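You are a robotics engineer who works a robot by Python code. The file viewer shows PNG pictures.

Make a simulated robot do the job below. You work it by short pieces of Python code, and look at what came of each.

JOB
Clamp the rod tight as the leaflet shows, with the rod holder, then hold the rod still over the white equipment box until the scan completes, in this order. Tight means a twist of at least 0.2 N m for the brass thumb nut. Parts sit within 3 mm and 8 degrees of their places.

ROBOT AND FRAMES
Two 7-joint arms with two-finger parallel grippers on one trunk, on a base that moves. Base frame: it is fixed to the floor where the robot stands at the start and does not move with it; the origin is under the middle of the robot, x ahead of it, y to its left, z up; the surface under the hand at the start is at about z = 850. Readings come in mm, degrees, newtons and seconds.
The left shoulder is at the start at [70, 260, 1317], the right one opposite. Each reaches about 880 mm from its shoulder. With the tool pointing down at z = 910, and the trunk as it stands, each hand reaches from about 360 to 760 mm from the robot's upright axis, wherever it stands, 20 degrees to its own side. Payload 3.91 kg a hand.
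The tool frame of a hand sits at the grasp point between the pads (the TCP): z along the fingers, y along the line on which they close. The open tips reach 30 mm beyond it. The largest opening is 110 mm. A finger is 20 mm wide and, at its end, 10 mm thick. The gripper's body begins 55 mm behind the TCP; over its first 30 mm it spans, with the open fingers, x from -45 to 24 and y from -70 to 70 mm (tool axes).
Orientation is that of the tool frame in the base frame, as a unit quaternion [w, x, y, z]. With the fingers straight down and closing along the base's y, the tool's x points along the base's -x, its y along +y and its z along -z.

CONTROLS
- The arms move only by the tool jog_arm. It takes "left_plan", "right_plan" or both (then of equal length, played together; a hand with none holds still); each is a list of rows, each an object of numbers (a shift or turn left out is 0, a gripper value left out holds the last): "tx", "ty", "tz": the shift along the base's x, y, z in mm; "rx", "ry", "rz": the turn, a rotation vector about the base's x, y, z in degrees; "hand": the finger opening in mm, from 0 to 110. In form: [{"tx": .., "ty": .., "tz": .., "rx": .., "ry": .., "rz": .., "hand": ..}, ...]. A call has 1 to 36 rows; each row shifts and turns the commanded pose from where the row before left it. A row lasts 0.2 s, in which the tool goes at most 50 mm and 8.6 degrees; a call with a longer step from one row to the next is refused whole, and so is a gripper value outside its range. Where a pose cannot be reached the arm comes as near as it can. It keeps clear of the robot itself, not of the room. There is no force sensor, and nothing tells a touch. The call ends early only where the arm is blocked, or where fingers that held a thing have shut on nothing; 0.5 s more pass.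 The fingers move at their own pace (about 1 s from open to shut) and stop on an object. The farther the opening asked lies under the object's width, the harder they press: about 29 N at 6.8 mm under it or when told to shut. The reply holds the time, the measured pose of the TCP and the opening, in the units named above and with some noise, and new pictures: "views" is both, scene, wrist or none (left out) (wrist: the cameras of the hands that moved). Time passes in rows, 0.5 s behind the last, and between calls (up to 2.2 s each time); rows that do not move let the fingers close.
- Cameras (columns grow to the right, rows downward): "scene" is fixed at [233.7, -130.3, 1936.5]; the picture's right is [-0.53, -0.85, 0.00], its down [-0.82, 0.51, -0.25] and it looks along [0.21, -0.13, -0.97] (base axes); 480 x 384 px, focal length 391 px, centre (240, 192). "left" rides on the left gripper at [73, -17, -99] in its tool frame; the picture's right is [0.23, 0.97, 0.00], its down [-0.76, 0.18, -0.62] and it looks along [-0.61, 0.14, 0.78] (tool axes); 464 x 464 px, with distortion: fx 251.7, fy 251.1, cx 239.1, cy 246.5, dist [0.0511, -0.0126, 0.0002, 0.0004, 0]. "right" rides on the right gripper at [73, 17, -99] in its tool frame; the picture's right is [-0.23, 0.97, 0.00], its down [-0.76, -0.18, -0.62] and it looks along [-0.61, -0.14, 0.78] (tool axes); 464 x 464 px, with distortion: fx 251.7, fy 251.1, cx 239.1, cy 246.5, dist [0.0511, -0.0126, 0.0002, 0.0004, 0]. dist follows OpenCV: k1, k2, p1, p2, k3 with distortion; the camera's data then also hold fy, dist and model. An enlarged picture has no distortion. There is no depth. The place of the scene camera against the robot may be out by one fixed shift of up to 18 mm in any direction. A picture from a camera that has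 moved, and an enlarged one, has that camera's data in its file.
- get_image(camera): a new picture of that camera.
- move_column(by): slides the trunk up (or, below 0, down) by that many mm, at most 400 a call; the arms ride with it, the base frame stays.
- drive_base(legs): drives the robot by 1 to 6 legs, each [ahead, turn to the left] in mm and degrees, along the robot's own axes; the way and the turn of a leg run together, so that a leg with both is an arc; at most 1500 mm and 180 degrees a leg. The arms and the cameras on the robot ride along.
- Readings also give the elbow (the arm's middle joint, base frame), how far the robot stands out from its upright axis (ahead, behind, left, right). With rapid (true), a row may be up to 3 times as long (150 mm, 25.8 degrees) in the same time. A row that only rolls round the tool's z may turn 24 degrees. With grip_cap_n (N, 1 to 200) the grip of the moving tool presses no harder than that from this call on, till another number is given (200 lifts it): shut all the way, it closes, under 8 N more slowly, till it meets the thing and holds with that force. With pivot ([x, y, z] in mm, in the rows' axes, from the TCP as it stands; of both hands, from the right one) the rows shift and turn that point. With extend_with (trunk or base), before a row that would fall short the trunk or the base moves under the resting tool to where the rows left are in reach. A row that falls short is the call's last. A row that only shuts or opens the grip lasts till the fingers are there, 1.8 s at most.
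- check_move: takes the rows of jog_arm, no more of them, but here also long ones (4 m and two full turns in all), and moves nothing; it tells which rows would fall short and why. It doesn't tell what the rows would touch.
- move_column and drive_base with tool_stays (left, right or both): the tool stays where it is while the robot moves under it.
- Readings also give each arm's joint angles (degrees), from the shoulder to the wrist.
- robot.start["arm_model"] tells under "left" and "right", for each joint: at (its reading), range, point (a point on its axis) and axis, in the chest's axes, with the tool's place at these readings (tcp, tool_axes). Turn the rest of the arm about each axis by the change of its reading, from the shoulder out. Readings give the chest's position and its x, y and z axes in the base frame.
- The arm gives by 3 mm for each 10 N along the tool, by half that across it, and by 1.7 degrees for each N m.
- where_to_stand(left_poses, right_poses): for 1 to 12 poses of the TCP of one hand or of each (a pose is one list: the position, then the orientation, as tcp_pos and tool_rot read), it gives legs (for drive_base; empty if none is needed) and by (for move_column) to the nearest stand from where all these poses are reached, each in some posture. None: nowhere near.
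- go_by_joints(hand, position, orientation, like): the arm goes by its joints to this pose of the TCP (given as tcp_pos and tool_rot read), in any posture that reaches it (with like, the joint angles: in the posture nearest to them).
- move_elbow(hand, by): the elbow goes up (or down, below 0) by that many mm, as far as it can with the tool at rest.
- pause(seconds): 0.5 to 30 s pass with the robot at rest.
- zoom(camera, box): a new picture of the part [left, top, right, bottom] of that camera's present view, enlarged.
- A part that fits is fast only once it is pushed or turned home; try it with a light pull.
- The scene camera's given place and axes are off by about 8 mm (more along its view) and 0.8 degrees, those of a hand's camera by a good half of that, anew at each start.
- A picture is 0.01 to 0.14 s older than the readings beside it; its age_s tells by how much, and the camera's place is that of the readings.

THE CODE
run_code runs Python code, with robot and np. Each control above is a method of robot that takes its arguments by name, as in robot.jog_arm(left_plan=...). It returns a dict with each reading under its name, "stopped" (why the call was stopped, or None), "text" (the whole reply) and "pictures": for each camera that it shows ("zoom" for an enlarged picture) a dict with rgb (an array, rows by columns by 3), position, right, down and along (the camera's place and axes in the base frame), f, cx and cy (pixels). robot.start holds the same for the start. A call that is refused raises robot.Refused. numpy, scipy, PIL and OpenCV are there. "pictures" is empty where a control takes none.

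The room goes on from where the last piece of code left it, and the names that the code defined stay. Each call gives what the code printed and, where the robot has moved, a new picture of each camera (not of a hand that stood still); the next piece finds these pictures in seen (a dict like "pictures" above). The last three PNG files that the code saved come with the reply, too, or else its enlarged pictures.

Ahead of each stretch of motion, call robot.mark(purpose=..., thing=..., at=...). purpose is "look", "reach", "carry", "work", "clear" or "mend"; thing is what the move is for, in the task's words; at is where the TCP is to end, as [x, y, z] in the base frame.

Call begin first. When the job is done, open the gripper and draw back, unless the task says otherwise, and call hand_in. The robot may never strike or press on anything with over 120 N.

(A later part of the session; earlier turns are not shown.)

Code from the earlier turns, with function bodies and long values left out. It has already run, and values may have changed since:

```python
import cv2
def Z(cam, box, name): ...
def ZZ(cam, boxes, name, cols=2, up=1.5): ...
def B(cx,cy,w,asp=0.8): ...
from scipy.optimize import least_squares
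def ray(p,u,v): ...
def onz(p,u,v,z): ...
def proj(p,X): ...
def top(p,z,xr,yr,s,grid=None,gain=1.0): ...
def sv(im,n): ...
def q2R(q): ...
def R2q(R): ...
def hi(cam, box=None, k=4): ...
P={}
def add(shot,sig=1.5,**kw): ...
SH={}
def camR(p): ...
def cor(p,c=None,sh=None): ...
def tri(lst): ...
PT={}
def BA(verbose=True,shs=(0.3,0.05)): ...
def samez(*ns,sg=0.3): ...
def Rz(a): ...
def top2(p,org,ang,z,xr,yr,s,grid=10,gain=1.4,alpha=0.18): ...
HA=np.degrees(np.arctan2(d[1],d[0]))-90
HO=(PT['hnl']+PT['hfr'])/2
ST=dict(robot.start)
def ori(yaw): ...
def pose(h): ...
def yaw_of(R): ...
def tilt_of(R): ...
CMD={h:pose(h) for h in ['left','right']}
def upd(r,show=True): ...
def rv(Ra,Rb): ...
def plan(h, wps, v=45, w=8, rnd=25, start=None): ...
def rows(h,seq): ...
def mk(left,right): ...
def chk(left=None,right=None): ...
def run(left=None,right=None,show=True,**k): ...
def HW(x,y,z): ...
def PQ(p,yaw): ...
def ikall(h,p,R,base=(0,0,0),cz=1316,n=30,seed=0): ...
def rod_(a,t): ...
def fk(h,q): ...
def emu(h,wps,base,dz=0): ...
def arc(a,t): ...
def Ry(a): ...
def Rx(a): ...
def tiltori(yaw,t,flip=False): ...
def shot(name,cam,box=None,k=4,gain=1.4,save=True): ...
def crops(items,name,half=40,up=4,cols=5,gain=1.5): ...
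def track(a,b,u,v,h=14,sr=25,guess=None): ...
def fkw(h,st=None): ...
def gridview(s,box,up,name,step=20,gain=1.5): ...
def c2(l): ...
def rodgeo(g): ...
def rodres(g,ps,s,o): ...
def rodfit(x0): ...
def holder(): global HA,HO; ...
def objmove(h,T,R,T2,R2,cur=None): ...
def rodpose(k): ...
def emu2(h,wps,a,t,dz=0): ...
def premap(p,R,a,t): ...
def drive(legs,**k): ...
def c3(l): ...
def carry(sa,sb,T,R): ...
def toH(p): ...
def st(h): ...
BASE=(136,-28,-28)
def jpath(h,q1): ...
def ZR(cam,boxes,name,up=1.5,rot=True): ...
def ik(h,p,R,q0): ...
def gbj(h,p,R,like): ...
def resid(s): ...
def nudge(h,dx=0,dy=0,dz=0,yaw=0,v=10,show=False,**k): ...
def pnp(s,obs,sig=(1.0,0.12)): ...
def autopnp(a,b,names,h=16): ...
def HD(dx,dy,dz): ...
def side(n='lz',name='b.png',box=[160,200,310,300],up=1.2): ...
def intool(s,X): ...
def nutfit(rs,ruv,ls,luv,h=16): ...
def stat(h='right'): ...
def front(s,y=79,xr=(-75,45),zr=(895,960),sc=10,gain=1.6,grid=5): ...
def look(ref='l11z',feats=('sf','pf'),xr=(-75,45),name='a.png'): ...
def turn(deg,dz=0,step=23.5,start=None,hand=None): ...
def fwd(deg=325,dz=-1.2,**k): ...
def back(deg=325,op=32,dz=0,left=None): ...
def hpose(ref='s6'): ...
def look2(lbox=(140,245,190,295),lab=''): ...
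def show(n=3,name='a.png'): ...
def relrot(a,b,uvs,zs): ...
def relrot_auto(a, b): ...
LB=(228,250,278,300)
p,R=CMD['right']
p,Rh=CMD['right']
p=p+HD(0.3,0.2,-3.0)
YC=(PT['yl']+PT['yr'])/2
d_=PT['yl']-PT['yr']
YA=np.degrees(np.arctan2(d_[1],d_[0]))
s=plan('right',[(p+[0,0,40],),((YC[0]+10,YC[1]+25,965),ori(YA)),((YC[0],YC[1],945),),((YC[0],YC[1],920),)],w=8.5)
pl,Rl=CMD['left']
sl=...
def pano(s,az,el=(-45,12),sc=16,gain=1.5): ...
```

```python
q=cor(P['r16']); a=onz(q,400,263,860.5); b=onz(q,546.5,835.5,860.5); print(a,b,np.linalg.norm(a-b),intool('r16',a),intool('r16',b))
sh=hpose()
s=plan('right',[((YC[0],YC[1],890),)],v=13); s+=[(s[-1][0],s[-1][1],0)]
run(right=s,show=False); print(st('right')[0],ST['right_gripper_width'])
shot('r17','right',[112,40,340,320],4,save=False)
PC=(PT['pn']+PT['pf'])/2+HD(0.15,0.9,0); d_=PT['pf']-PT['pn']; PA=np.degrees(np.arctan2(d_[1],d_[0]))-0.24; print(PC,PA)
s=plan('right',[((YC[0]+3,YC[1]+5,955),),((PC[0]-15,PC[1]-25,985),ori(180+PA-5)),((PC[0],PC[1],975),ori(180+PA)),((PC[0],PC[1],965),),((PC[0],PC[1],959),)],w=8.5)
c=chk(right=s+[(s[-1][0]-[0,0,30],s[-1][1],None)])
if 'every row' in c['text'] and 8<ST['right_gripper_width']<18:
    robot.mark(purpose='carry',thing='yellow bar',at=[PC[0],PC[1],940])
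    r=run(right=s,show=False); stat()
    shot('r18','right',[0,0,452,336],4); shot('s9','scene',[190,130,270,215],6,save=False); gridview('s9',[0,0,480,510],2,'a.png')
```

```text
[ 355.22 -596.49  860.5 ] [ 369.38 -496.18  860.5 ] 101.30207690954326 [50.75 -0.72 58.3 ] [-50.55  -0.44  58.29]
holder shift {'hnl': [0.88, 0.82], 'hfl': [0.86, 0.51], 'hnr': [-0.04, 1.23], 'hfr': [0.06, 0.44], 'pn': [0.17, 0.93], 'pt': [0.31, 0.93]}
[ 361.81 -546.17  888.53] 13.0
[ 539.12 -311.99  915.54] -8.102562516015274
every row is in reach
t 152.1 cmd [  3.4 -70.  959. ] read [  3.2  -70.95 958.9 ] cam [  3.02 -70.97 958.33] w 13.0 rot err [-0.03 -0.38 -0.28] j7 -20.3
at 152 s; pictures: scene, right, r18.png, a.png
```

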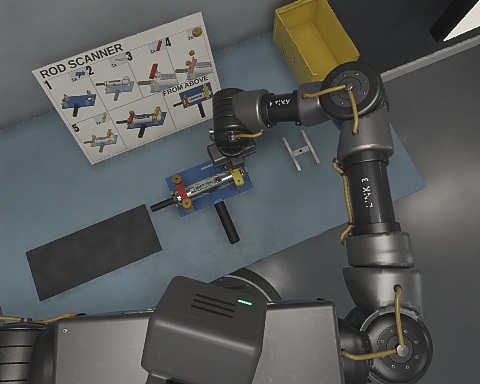

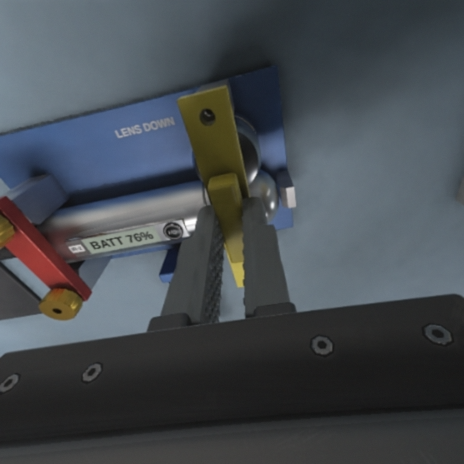

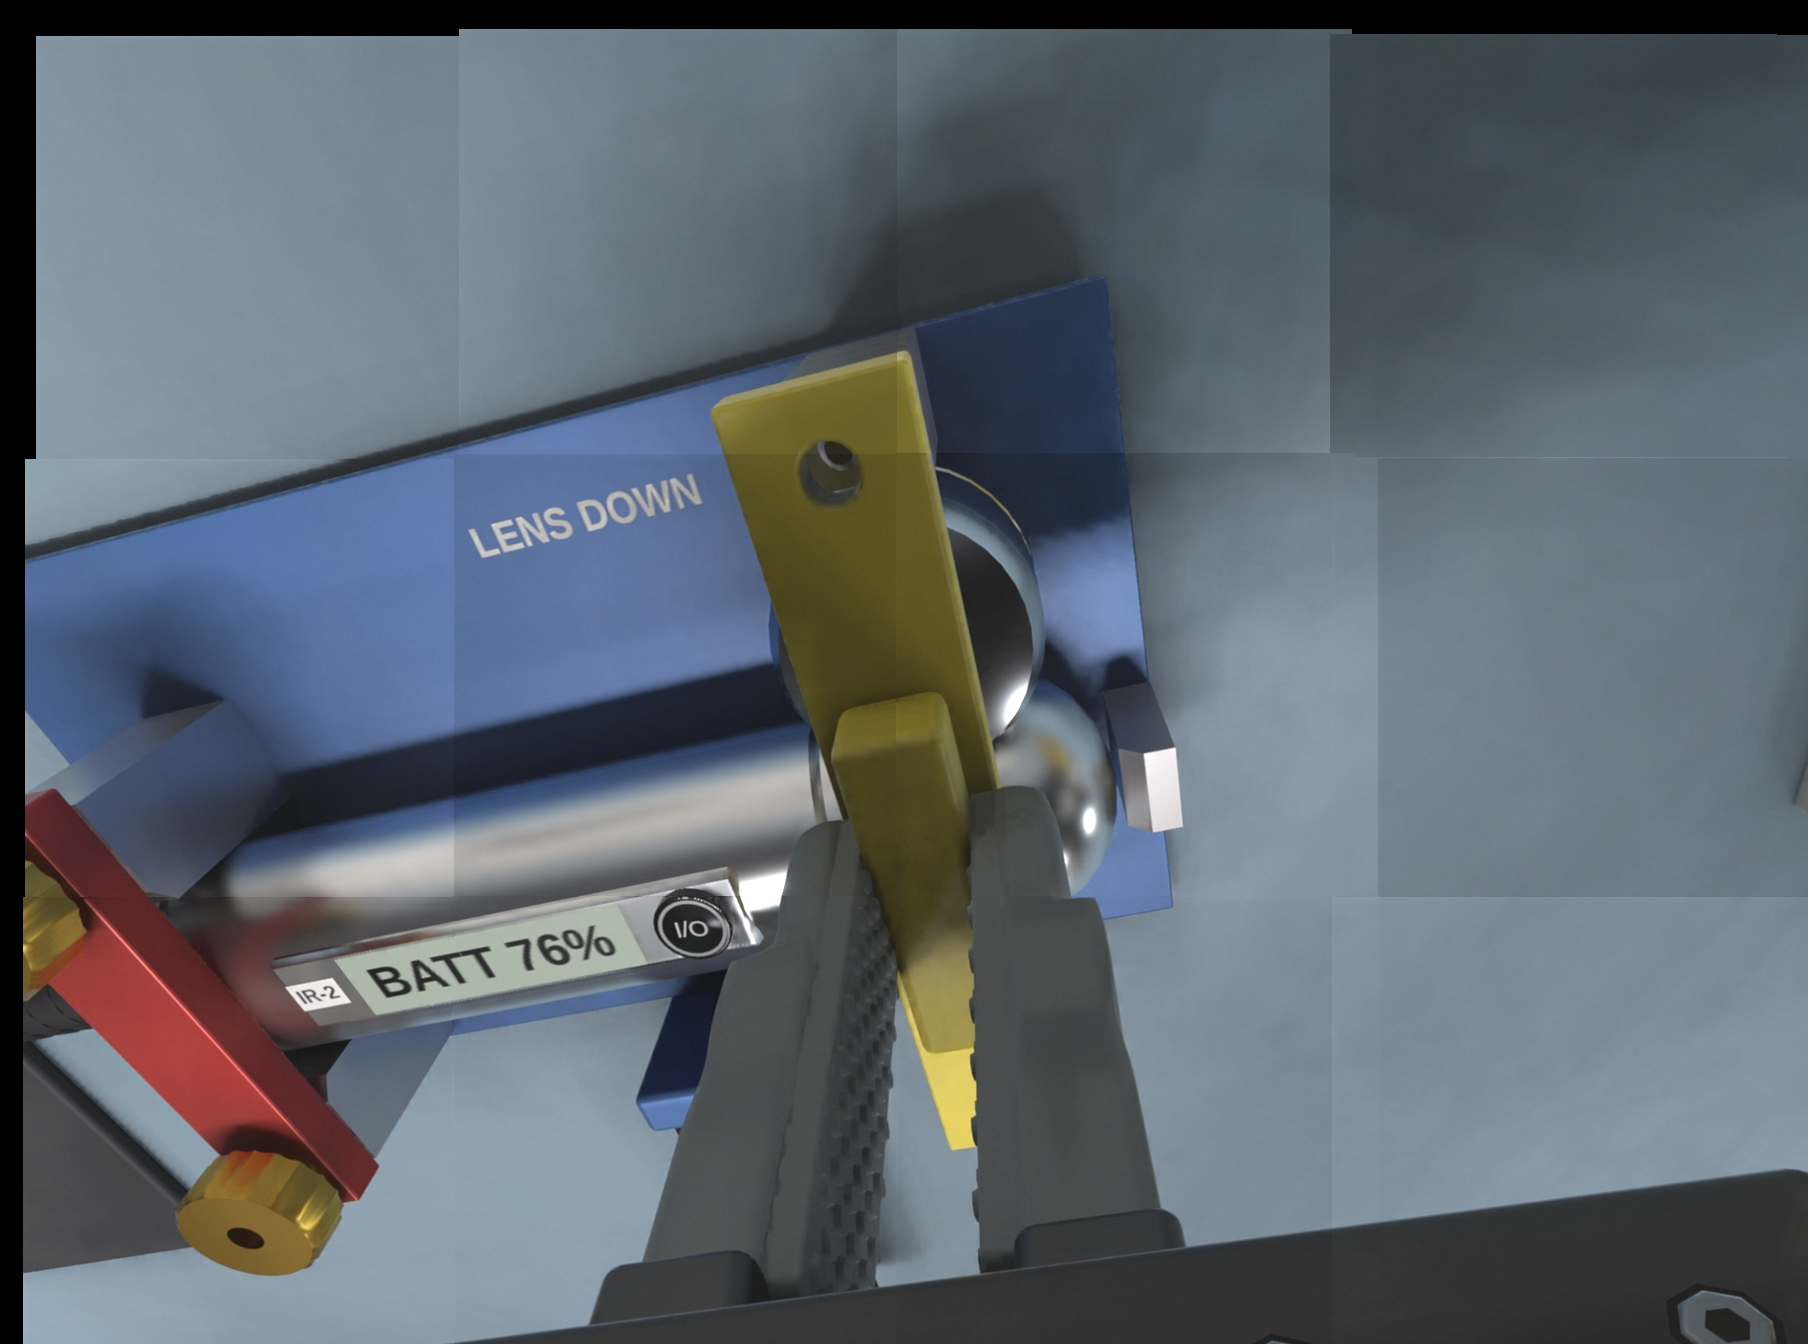

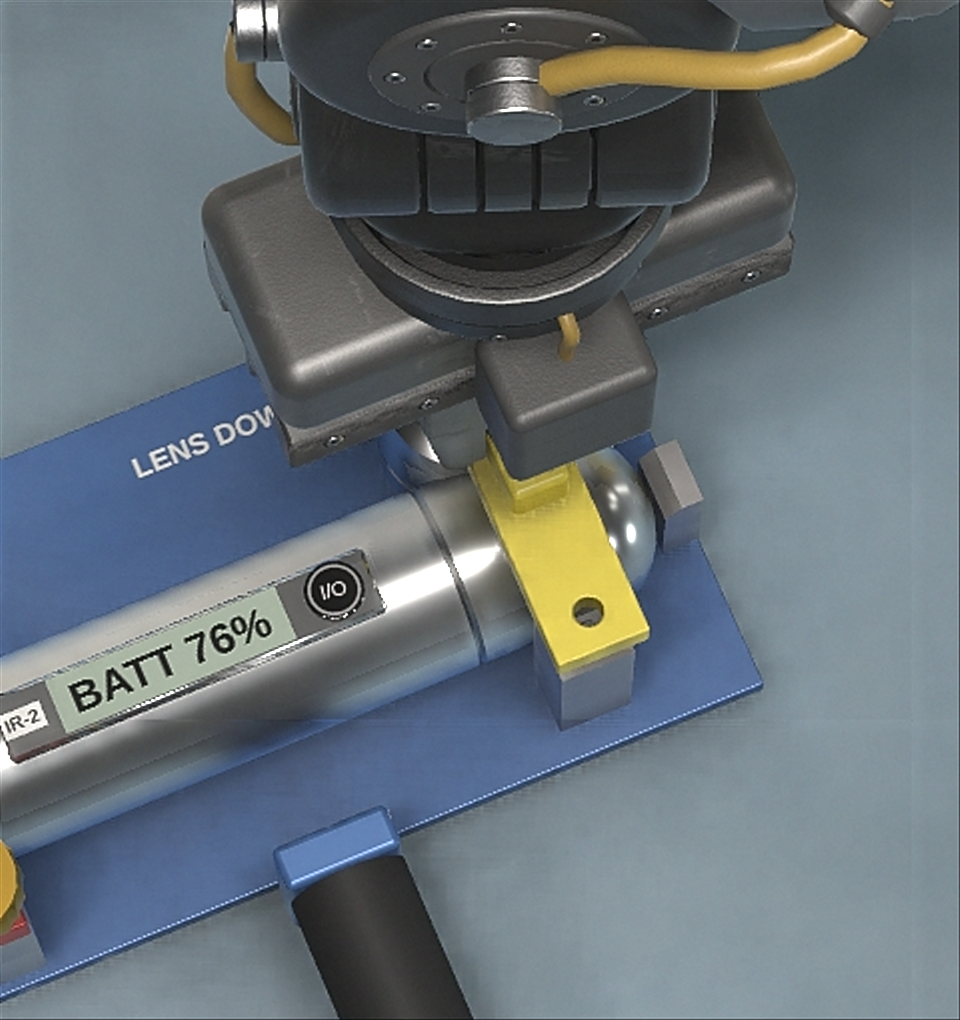

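```python
PT0={k:v.copy() for k,v in PT.items()}
for n in ['hnl','hnr','hfl','hfr','sn','sf','pn','pf','pt','pb','D2','D3','D4','IR']: PT[n]=HO+Rz(-0.22)@(PT0[n]-HO)+HD(0.44,0.75,0)
PT['nutn']=np.array([*PT['sn'][:2],930.5])
pnp('r18',dict(hfr=(1106,280),hnr=(1172,906),pf=(838,452),nutn=(245.5,1238)),sig=(1.5,0.2))
SH['s9']=SH['s0']
def yfit(rs,ss,suv):
    def f(x):
        R=Rz(x[3])@Ry(x[4]); W=lambda a,b: x[:3]+R@np.array([a,b,0]); q=cor(rs)
        return np.concatenate([proj(q,W(50.8,0))-(830,473),proj(q,W(-x[5],x[6]))-(952,1150),proj(q,W(x[5],x[6]))-(712,410),(proj(cor(ss),W(-50.8,0))-suv)*2,[x[4]/0.5,(x[5]-YL[0])/0.15,(x[6]-YL[1])/0.15]])
    s=least_squares(f,[*PC[:2],930,PA,0,60,11]); x=s.x; print('res',s.fun,x)
    for a,n in [(50.8,'pf'),(-50.8,'pn')]: print(n,toH(x[:3]+Rz(x[3])@Ry(x[4])@np.array([a,0,0]))-toH(PT[n]))
    return x
q=cor(P['r16']); ca=onz(q,303,211,860.5); cb=onz(q,504,877,860.5); ex=(a-b)/np.linalg.norm(a-b); YL=(np.linalg.norm(ca-cb)/2,np.linalg.norm(np.cross((ca+cb)/2-(a+b)/2,ex))); print(YL)
x=yfit('r18','s9',(294,305.5))
```

```text
pnp [-0.11  0.15 -1.05  0.21 -0.07 -0.15] res 7.2385290990896465
(np.float64(59.25138136769732), np.float64(10.544017061968251))
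res [-0.84  0.36 -1.43 -0.52  0.84  0.21  1.5  -1.31  0.3   1.3  -0.08] [ 539.54 -312.34  929.67   -8.35    0.15   59.45   10.53]
pf [ 0.4  -0.37 14.12]
pn [ 0.48  0.11 14.12]
at 152 s; pictures: none, as the robot has not moved
```

```python
print({n:proj(cor('r18'),PT[n])-uv for n,uv in dict(hfr=(1106,280),hnr=(1172,906),pf=(838,452),nutn=(245.5,1238)).items()})
nudge('right',-0.55,-0.3,-4.5,0.15)
shot('r19','right',[0,0,452,336],4,save=False); shot('s10','scene',[190,130,270,215],6,save=False); SH['s10']=SH['s0']
u,v,c=track('s9','s10',294,305.5,h=16,sr=12); print(u,v,c)
ob={n:track('r18','r19',*uv,h=20,sr=20,guess=proj(cor(P['r19']),PT[n])) for n,uv in dict(hfr=(1106,280),hnr=(1172,906),nutn=(245.5,1238)).items()}; print(ob)
gridview('r19',[770,410,890,530],6,'a.png',gain=2.5)
```

```text
{'hfr': array([-7.24, -4.34]), 'hnr': array([0.29, 0.51]), 'pf': array([1.16, 0.95]), 'nutn': array([-0.22, -0.26])}
stopped None cmd [  2.85 -70.3  954.5 ] read [  1.59 -71.68 954.2 ] cam [  3.55 -71.48 954.84] w 13.0 rot err [ 0.05 -0.15 -0.34]
296.9927415754646 311.2082407474518 0.97223294
{'hfr': (np.float64(1104.7186929710929), np.float64(269.3593464659965), np.float32(0.9656321)), 'hnr': (np.float64(1171.394145707774), np.float64(910.4556153280801), np.float32(0.9637058)), 'nutn': (np.float64(224.15039544384592), np.float64(1252.7681847386261), np.float32(0.9865572))}
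at 153 s; pictures: scene, right, a.png
```

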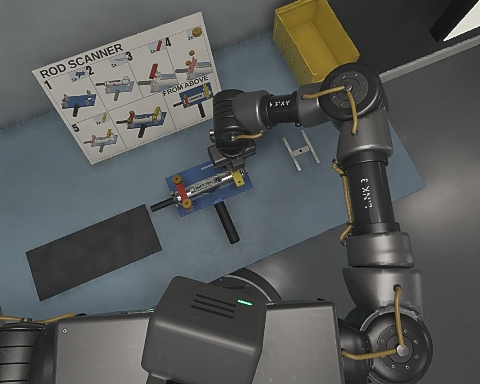

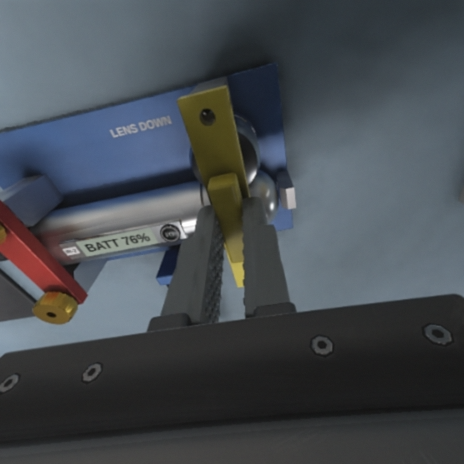

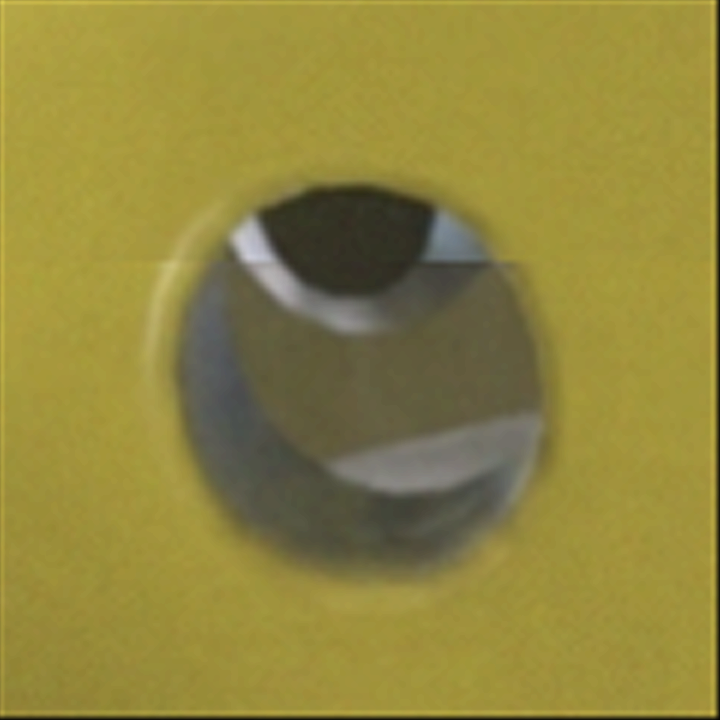

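```python
PT['hfr']=onz(cor('r18'),1106,280,860.2)
pnp('r19',dict(hfr=ob['hfr'][:2],hnr=ob['hnr'][:2],pf=(827.5,443),nutn=ob['nutn'][:2]),sig=(1.5,0.2))
x=yfit('r19','s10',(u,v))
```

```text
pnp [0.07 1.73 1.01 0.39 0.   0.02] res 2.1045842433776443
res [-0.57  0.26 -0.8  -0.49  0.65  0.34  0.57 -1.24  0.42  1.28  0.14] [ 537.75 -312.58  925.36   -8.29    0.21   59.44   10.57]
pf [-1.33 -0.79  9.76]
pn [-1.25 -0.42  9.87]
at 153 s; pictures: none, as the robot has not moved
```

```python
p,Rh=CMD['right']; p=p+HD(1.0,0.5,0); Rh=Rz(0.1)@Rh
run(right=[(p-[0,0,z],Rh,None) for z in (0.5,1.2,2.5,4,6,8)],show=False); stat(); hpose()
YH=[('s10',(u,v))]
def ycheck(name):
    shot(name,'scene',[190,130,270,215],6,save=False); SH[name]=SH['s0']
    n='r'+name; shot(n,'right',[150,60,266,176],4,save=False)
    sv(np.hstack([gridview(name,[240,250,356,366],5,None),gridview(n,[80,80,370,370],2,None,gain=2)]),'a.png')
ycheck('s11')
```

```text
t 154.3 cmd [  3.85 -69.8  946.5 ] read [  3.52 -69.59 946.6 ] cam [  3.57 -69.34 946.9 ] w 13.0 rot err [-0.06 -0.06  0.06] j7 -21.5
holder shift {'hnl': [0.88, 0.81], 'hfl': [0.87, 0.52], 'hnr': [-0.03, 1.23], 'pt': [0.02, -2.83]}
at 154 s; pictures: scene, right, a.png
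```

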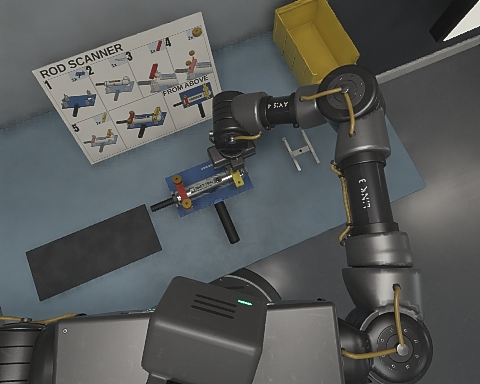

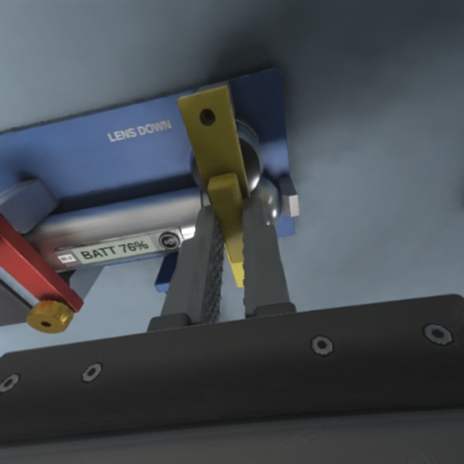

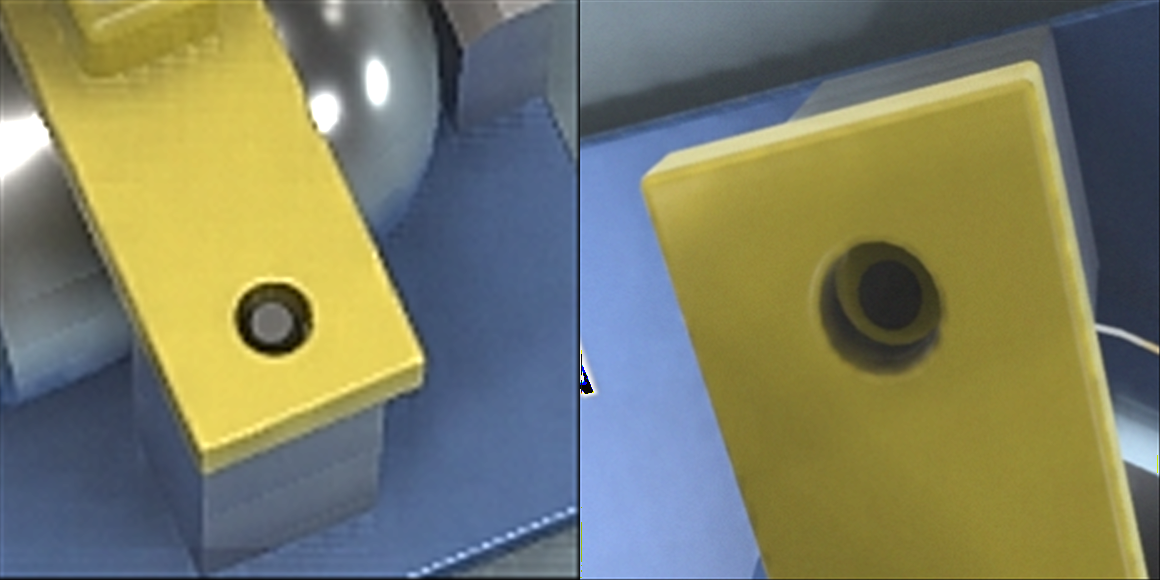

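```python
p,Rh=CMD['right']
robot.mark(purpose='work',thing='yellow bar',at=list(p-[0,0,7]))
run(right=[(p-[0,0,z],Rh,None) for z in (2.5,5,7.5,10,12,13)],show=False); stat(); hpose()
ycheck('s12')
def yz(name):
    shot(name,'right',[0,0,340,336],4,save=False)
    o={n:track('r19',name,*ob[n][:2],h=20,sr=20,guess=proj(cor(P[name]),PT[n])) for n in ob}
    pnp(name,{n:v[:2] for n,v in o.items() if v[2]>0.7},sig=(1.5,0.2))
    f=[track('r19',name,*uv,h=20,sr=25) for uv in [(712,410),(908,354),(952,1150)]]; print([(round(a,1),round(b,1),round(float(c),2)) for a,b,c in np.array(f,float).tolist()])
    print('bar top if rigid in hand',toH(carry('r19',name,x[:3],np.eye(3))[0]))
yz('r20')
```

```text
t 155.5 cmd [  3.85 -69.8  933.5 ] read [  3.24 -70.44 940.7 ] cam [  3.69 -71.3  940.71] w 13.0 rot err [-0.15 -0.18 -0.03] j7 -22.1
holder shift {'hnl': [0.88, 0.82], 'hfl': [0.86, 0.44], 'hnr': [-0.1, 0.97], 'pt': [-1.12, -2.26]}
pnp [-0.76  0.11 -1.13  0.02 -0.01 -0.07] res 0.32347116377354723
[(712.2, 410.2, 0.91), (908.6, 354.5, 0.96), (951.9, 1150.5, 0.99)]
bar top if rigid in hand [  4.24 -70.25 912.38]
at 156 s; pictures: scene, right, a.png
```

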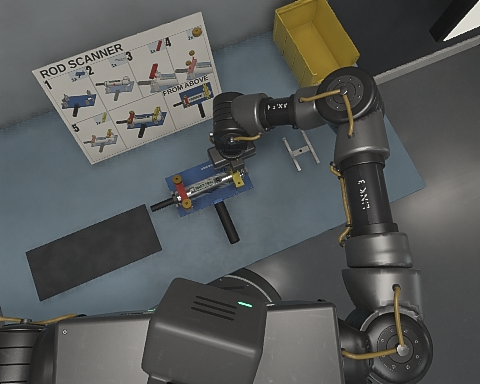

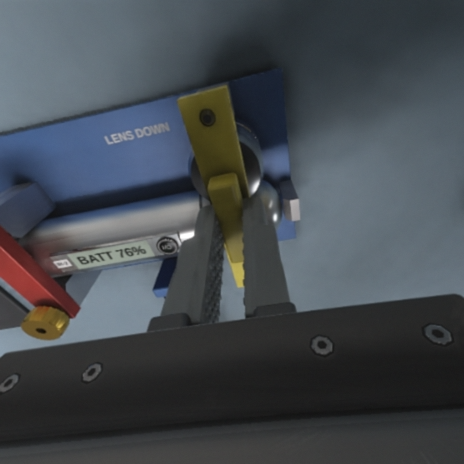

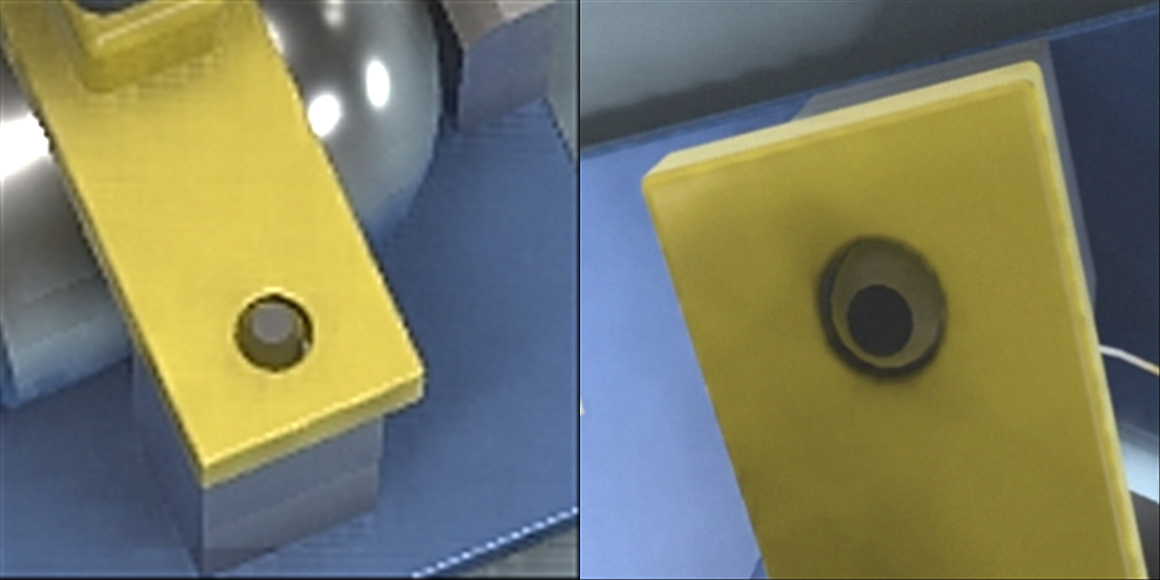

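```python
p,Rh=CMD['right']
run(right=[(p+[0,0,z],Rh,None) for z in (4,7,9,11)],show=False); stat(); hpose()
ycheck('s13'); yz('r21')
```

```text
t 156.5 cmd [  3.85 -69.8  944.5 ] read [  3.04 -70.47 940.7 ] cam [  3.53 -71.41 940.76] w 13.0 rot err [-0.15 -0.14 -0.04] j7 -21.7
holder shift {'hnl': [0.88, 0.81], 'hfl': [0.87, 0.43], 'hnr': [-0.13, 0.94], 'pt': [-1.1, -2.27]}
pnp [-0.97 -0.01 -1.15  0.03  0.02 -0.12] res 0.4034051649623507
[(712.2, 410.3, 0.91), (908.7, 354.6, 0.96), (951.9, 1150.7, 0.99)]
bar top if rigid in hand [  4.21 -70.24 912.36]
at 157 s; pictures: scene, a.png
```

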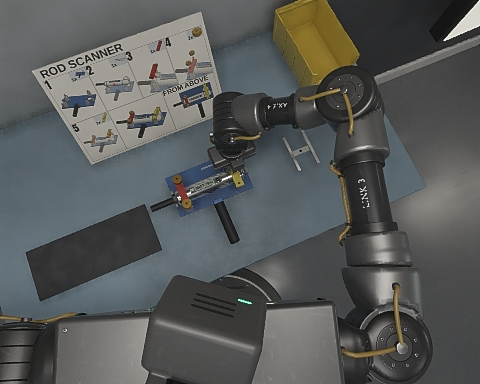

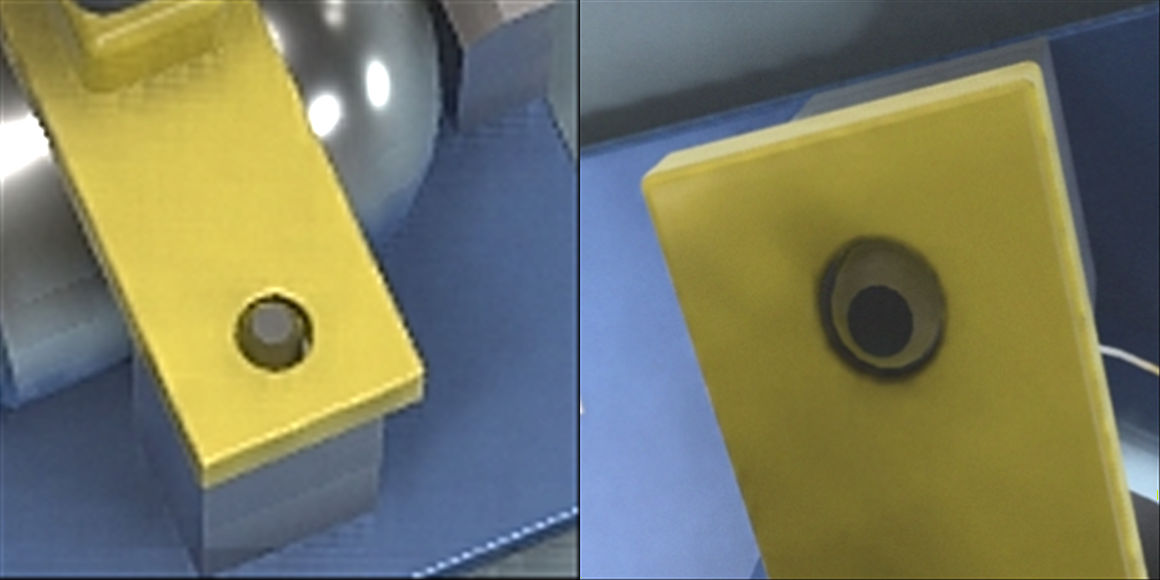

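```python
p,Rh=CMD['right']
run(right=[(p+[0,0,z],Rh,None) for z in (1.5,3)],show=False); stat(); hpose()
ycheck('s14'); yz('r22')
```

```text
t 157.2 cmd [  3.85 -69.8  947.5 ] read [  4.43 -69.57 944.3 ] cam [  2.85 -70.18 945.1 ] w 13.0 rot err [-0.47 -0.07  0.17] j7 -21.5
holder shift {'hnl': [0.87, 0.82], 'hfl': [0.95, 0.63], 'hnr': [0.69, 0.24], 'pt': [-0.46, -1.88]}
pnp [ 0.44 -2.1   1.08  0.23 -0.38 -0.29] res 1.5099650805606188
[(712.9, 409.9, 0.92), (910.0, 354.3, 0.93), (951.9, 1150.1, 0.99)]
bar top if rigid in hand [  4.11 -69.68 913.41]
at 157 s; pictures: scene, a.png
```

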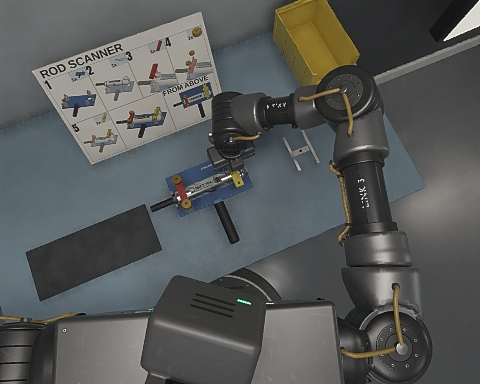

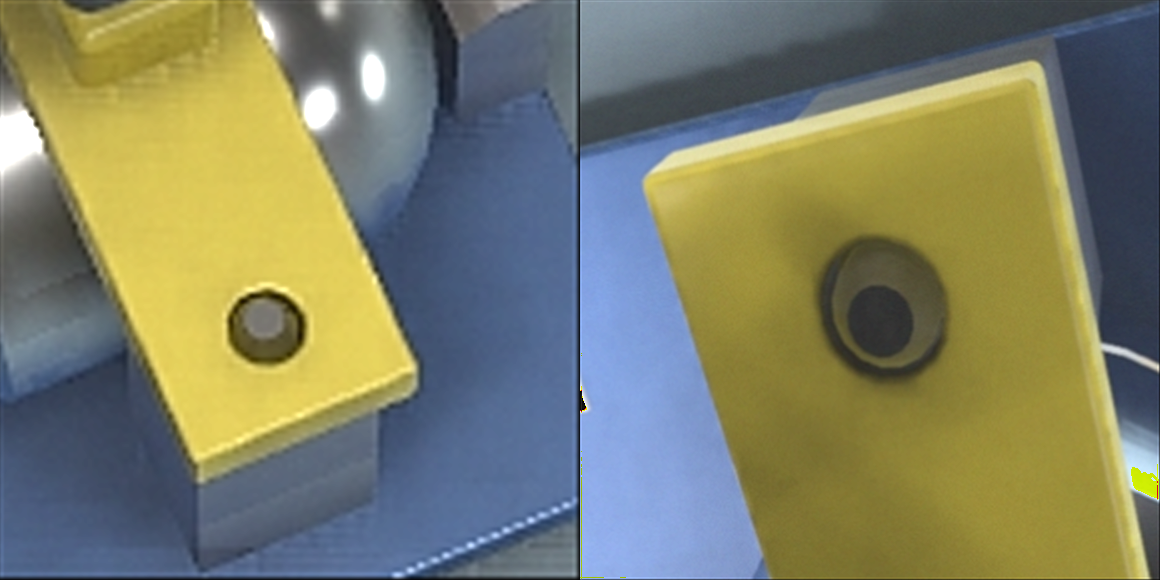

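```python
p,Rh=CMD['right']
robot.mark(purpose='clear',thing='yellow bar',at=list(p+[0,0,40]))
run(right=[(p-[0,0,3],Rh,None),(p-[0,0,6.5],Rh,None),(p-[0,0,6.5],Rh,48)],show=False); stat(); hpose()
def toolray(s,cs,u,v):
    o,d=ray(cor(cs),u,v); a=intool(s,o); return a,intool(s,o+d)-a
for lab,uv,ax,val in [('body bl',(292,465),2,-58.5),('body br',(792,265),2,-58.5),('bump bl',(512,480),0,-45),('bump br',(655,428),0,-45),('bump tl',(513,430),0,-45),('bump bl',(512,480),0,-42),('bump br',(655,428),0,-42)]:
    a_,b_=toolray('r18','s9',uv[0]/2,uv[1]/2); print(lab,a_+b_*(val-a_[ax])/b_[ax])
# the left gripper's bump, seen from behind in s3/s4
HE={'r11':[(36,334),(614,822),(25,557),(523,927)],'l7':[(320,721),(630,783),(305,810),(545,855)],'r7f':[(1300,905),(1305,1228),(1442,925),(1416,1213)],'l4':[(1312,657),(1833,816),(1262,792),(1750,936)],'s0':c3([(937,815),(1075,1148),(1052,772),(1217,1148)])}
def f(x):
    T=HW(-70,x[0],x[1]); d=HD(-1,x[2]/100,x[3]/100); d/=np.linalg.norm(d); r=[]
    for s_,l in HE.items():
        for uv in l:
            o,dr=ray(cor(s_),*uv); n=np.cross(dr,d); r.append(abs((T-o)@n)/np.linalg.norm(n)-x[4])
    return r
so=least_squares(f,[0,880,0,0,13]); print(so.x,so.fun)
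sv(top2(cor('s0'),HO,HA,so.x[1],(-200,-40),(-60,60),4),'a.png')
```

```text
t 158.3 cmd [  3.85 -69.8  941.  ] read [  3.73 -69.67 941.3 ] cam [  2.8  -69.   942.01] w 47.6 rot err [-0.22 -0.24  0.12] j7 -21.9
holder shift {'hnl': [0.91, 0.79], 'hfl': [0.9, 0.55], 'hnr': [0.26, 0.82], 'pt': [-0.3, -2.53]}
body bl [-21.5 -55.9 -58.5]
body br [-21.13  55.32 -58.5 ]
bump bl [-45.   -17.34 -69.51]
bump br [-45.    14.04 -66.19]
bump tl [ -45.    -17.22 -100.72]
bump bl [-42.   -16.05 -59.48]
bump br [-42.    15.69 -56.11]
[ -0.97 882.66   0.45   0.17  13.7 ] [ 0.27  0.3   0.08  0.19 -0.2  -0.16 -0.09 -0.15  0.25  0.04  0.04  0.23 -0.29 -0.07 -0.18 -0.14 -0.54  0.32 -0.1   0.2 ]
at 158 s; pictures: scene, right, a.png
```

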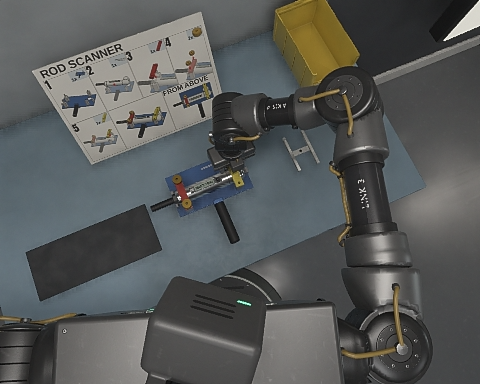

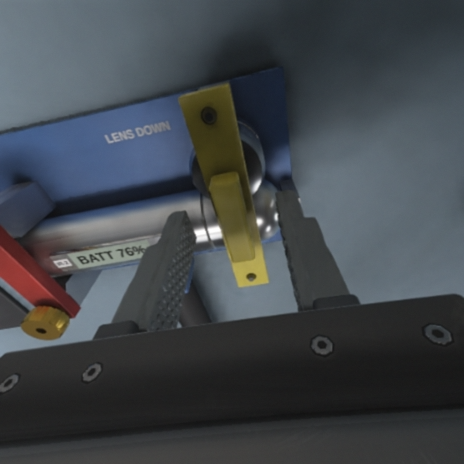

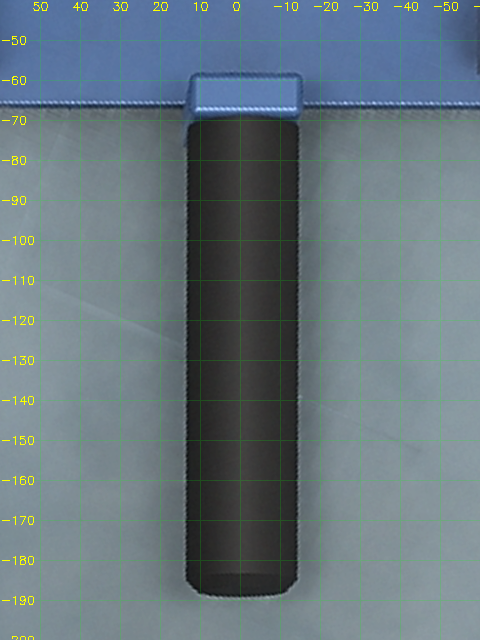

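```python
HA2=HA-0.2
RG=tiltori(HA2,50,True); PG=HW(-97.5,0.5,891)
p,Rh=CMD['right']
s=plan('right',[(p+[0,0,35],),(HW(-95,-8,975),tiltori(HA2,42,True)),(PG+HD(-4,0,55),RG),(PG+HD(-2,0,30),)])
chk(right=s+[(PG,RG,None),(PG+[0,0,100],RG,None)])
def body(x,y,z):
    c=np.array(ST['chest position'],float); ax=ST['chest axes'][0]; hd=np.degrees(np.arctan2(ax[1],ax[0])); q=c+Rz(hd)@np.array([x,y,0]); q[2]=z; return q
chk(right=s+[(PG,RG,None),(PG+[0,0,100],RG,None),(body(480,-100,1100),tiltori(-28,50,True),None),(body(600,-100,1300),tiltori(-28,50,True),None),(body(600,-100,1600),tiltori(-28,50,True),None)])
for q,e in ikall('right',PG,RG,BASE,n=30)[::2]: print('   ',q,e)
shot('l13z','left',[340,190,464,330],6,save=False); sv(pano('l13z',(180,210),(-20,9),sc=36,gain=1.0),'a.png')
```

```text
right hand would fall short: row 7, 8, 9, 10, 11 (row 7: joint 2, 5 at its end (1 is at the shoulder); short by 10.0 mm and 4.0 degrees; another posture of the arm reaches the last pose; with extend_with the robot looks for a place from which the rows are in reach)
right hand would fall short: row 7, 8, 9, 10, 11, 12 (row 7: joint 2, 5 at its end (1 is at the shoulder); short by 10.0 mm and 4.0 degrees; another posture of the arm reaches the last pose; with extend_with the robot looks for a place from which the rows are in reach)
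    [-27.07 -18.18 -27.42 122.61  24.95 -48.95 138.47] [  16.43 -109.7   987.27]
    [ 39.79  14.01 -88.04 120.36 -83.97 -97.22 -23.18] [ 259.28 -457.63 1028.98]
    [ 45.45  14.41 -95.98 120.97 -72.93 -95.88 -25.82] [ 279.05 -471.21 1051.42]
    [  51.89   14.07 -105.26  121.61  -59.17  -94.62  -29.8 ] [ 301.83 -481.78 1078.76]
    [  67.97    7.7  -131.95  122.71  -15.25  -92.71  -44.84] [ 365.31 -475.68 1155.2 ]
camera at [ 532.37  484.09 1043.66]
at 158 s; pictures: scene, a.png
```

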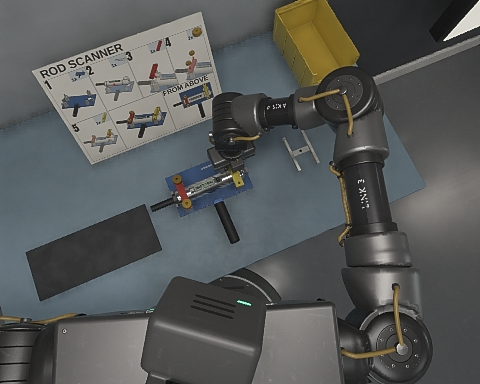

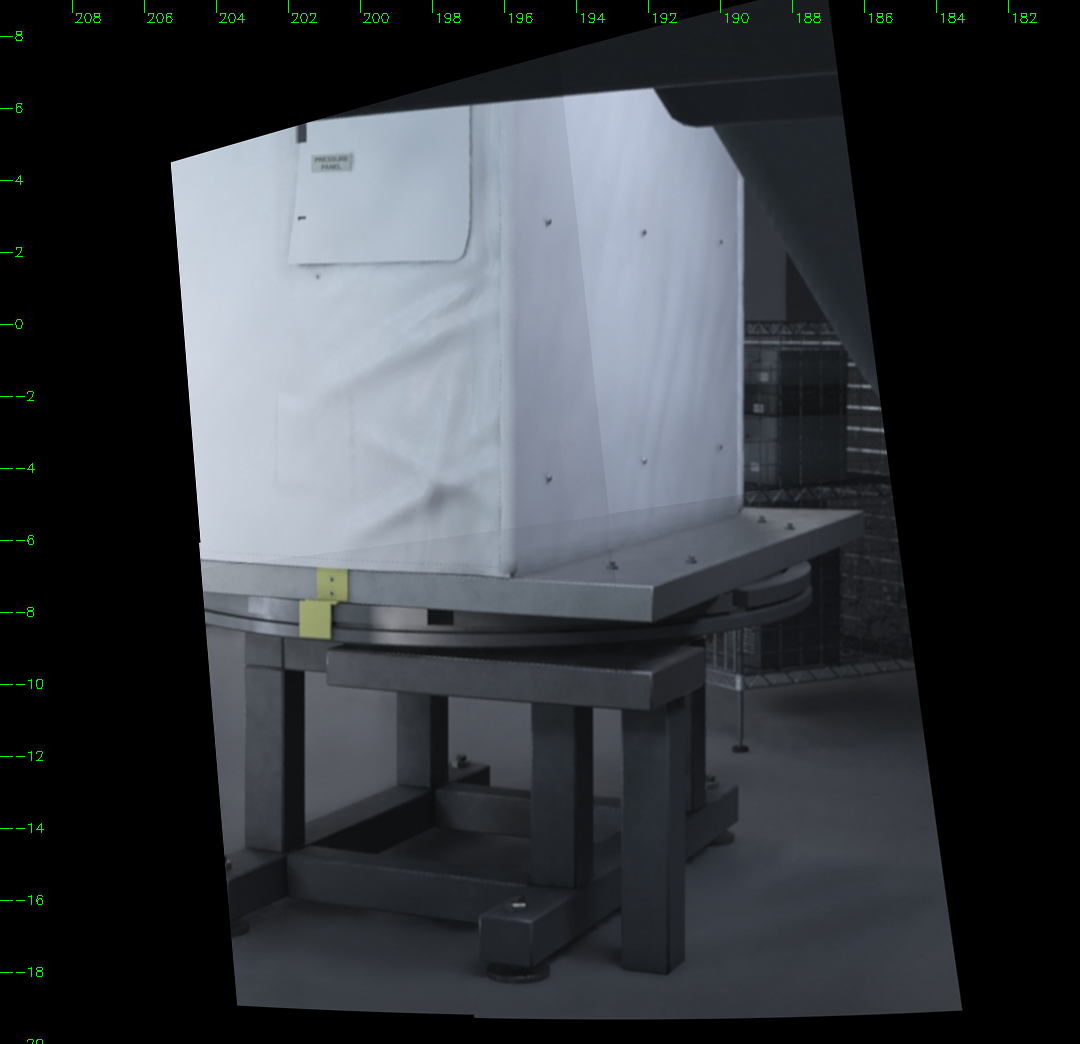

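```python
up=(p+[0,0,45],Rh)
def postmap(p,R,a,t):
    c=np.array(ST['chest position'],float); c[2]=0; ax=np.array(ST['chest axes'][0]); hd=np.degrees(np.arctan2(ax[1],ax[0]))
    d=arc(a,t if t else 1e-6); o=c+Rz(hd)@np.array([d[0],d[1],0]); return o+Rz(t)@(p-c),Rz(t)@R
for a,t in [(-100,0),(-150,0),(-200,0),(-150,10),(-200,10),(-150,20),(-220,20),(-280,10)]:
    st0=postmap(*up,a,t)
    W=[st0]+plan('right',[(PG+HD(-6,0,65),RG),(PG+HD(-2,0,30),)],start=st0)+[(PG,RG),(PG+[0,0,50],RG),(PG+[0,0,100],RG)]
    print(a,t,st0[0],emu2('right',W,a,t)[:150])
```

```text
-100 0 [ 451.2  -265.08  986.  ] every row is in reach
-150 0 [ 407.01 -241.7   986.  ] every row is in reach
-200 0 [ 362.81 -218.31  986.  ] every row is in reach
-150 10 [ 444.67 -179.08  986.  ] every row is in reach
-200 10 [ 398.66 -159.66  986.  ] every row is in reach
-150 20 [ 470.16 -110.64  986.  ] right hand would fall short: row 9 (row 9: joint 3, 5 at its end (1 is at the shoulder); short by 6.0 mm and 2.0 degrees; another posture of the arm r
-220 20 [403.88 -89.26 986.  ] every row is in reach
-280 10 [ 325.05 -128.59  986.  ] every row is in reach
at 158 s; pictures: scene
```

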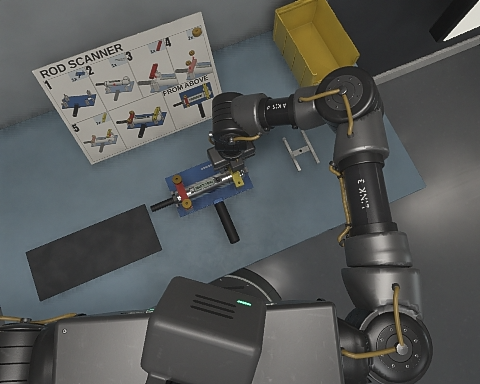

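```python
robot.mark(purpose='reach',thing='rod holder handle',at=list(PG))
run(right=plan('right',[(p+[0,0,40],)],v=30),show=False)
drive([[-150,0]])
s=plan('right',[(PG+HD(-6,0,65),RG),(PG+HD(-2,0,40),)])
pl,Rl=CMD['left']
sl=plan('left',[(pl+[20,-10,30],tiltori(200,62))])
c=chk(right=s+[(PG,RG,None)],left=sl)
if 'every row' in c['text']:
    run(right=s,left=sl); stat()
    shot('r23','right'); shot('l14','left',save=False); sv(pano('l14',(160,260),(-30,25),gain=1.2),'a.png')
```

```text
t 161.4 stopped None chest [5.1, 40.7, 1324.1] base [5.9, 46.3, -28.0]
  left [ 288.2  590.5 1029.5] yaw 154.9 tilt [20.52, 43.84] w 50.0 err [0. 0. 0.] [0.0, 0.0, 0.0] q [-12.0, 111.0, -56.0, 117.0, -66.0, 9.0, -75.0]
  right [ 406.9 -241.3  979.9] yaw 172.2 tilt [-0.11, 0.01] w 47.6 err [0. 0. 0.] [0.0, 0.0, 0.0] q [96.0, 6.0, -116.0, 97.0, -64.0, 3.0, -20.0]
every row is in reach
t 163.4 stopped None chest [3.4, 41.6, 1324.0] base [5.9, 46.3, -28.0]
  left [ 307.8  581.6 1061.4] yaw -160.0 tilt [-21.11, 58.01] w 50.0 err [-0.4  1.1  1.9] [0.1, -0.25, -0.0] q [-38.0, 110.0, -45.0, 88.0, -69.0, 60.0, -76.0]
  right [ 446.9 -227.9  933. ] yaw 171.9 tilt [-6.83, -49.67] w 47.6 err [0.13 0.25 2.  ] [0.13, -0.16, 0.11] q [84.0, 8.0, -130.0, 109.0, -28.0, -66.0, -31.0]
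t 163.4 cmd [-99.5   0.5 931. ] read [-99.4    0.76 933.  ] cam [-99.43  -0.31 931.05] w 47.6 rot err [ 0.03 -0.01 -0.03] j7 -31.1
camera at [ 412.92  635.22 1047.78]
at 163 s; pictures: scene, right, left, r23.png, a.png
```

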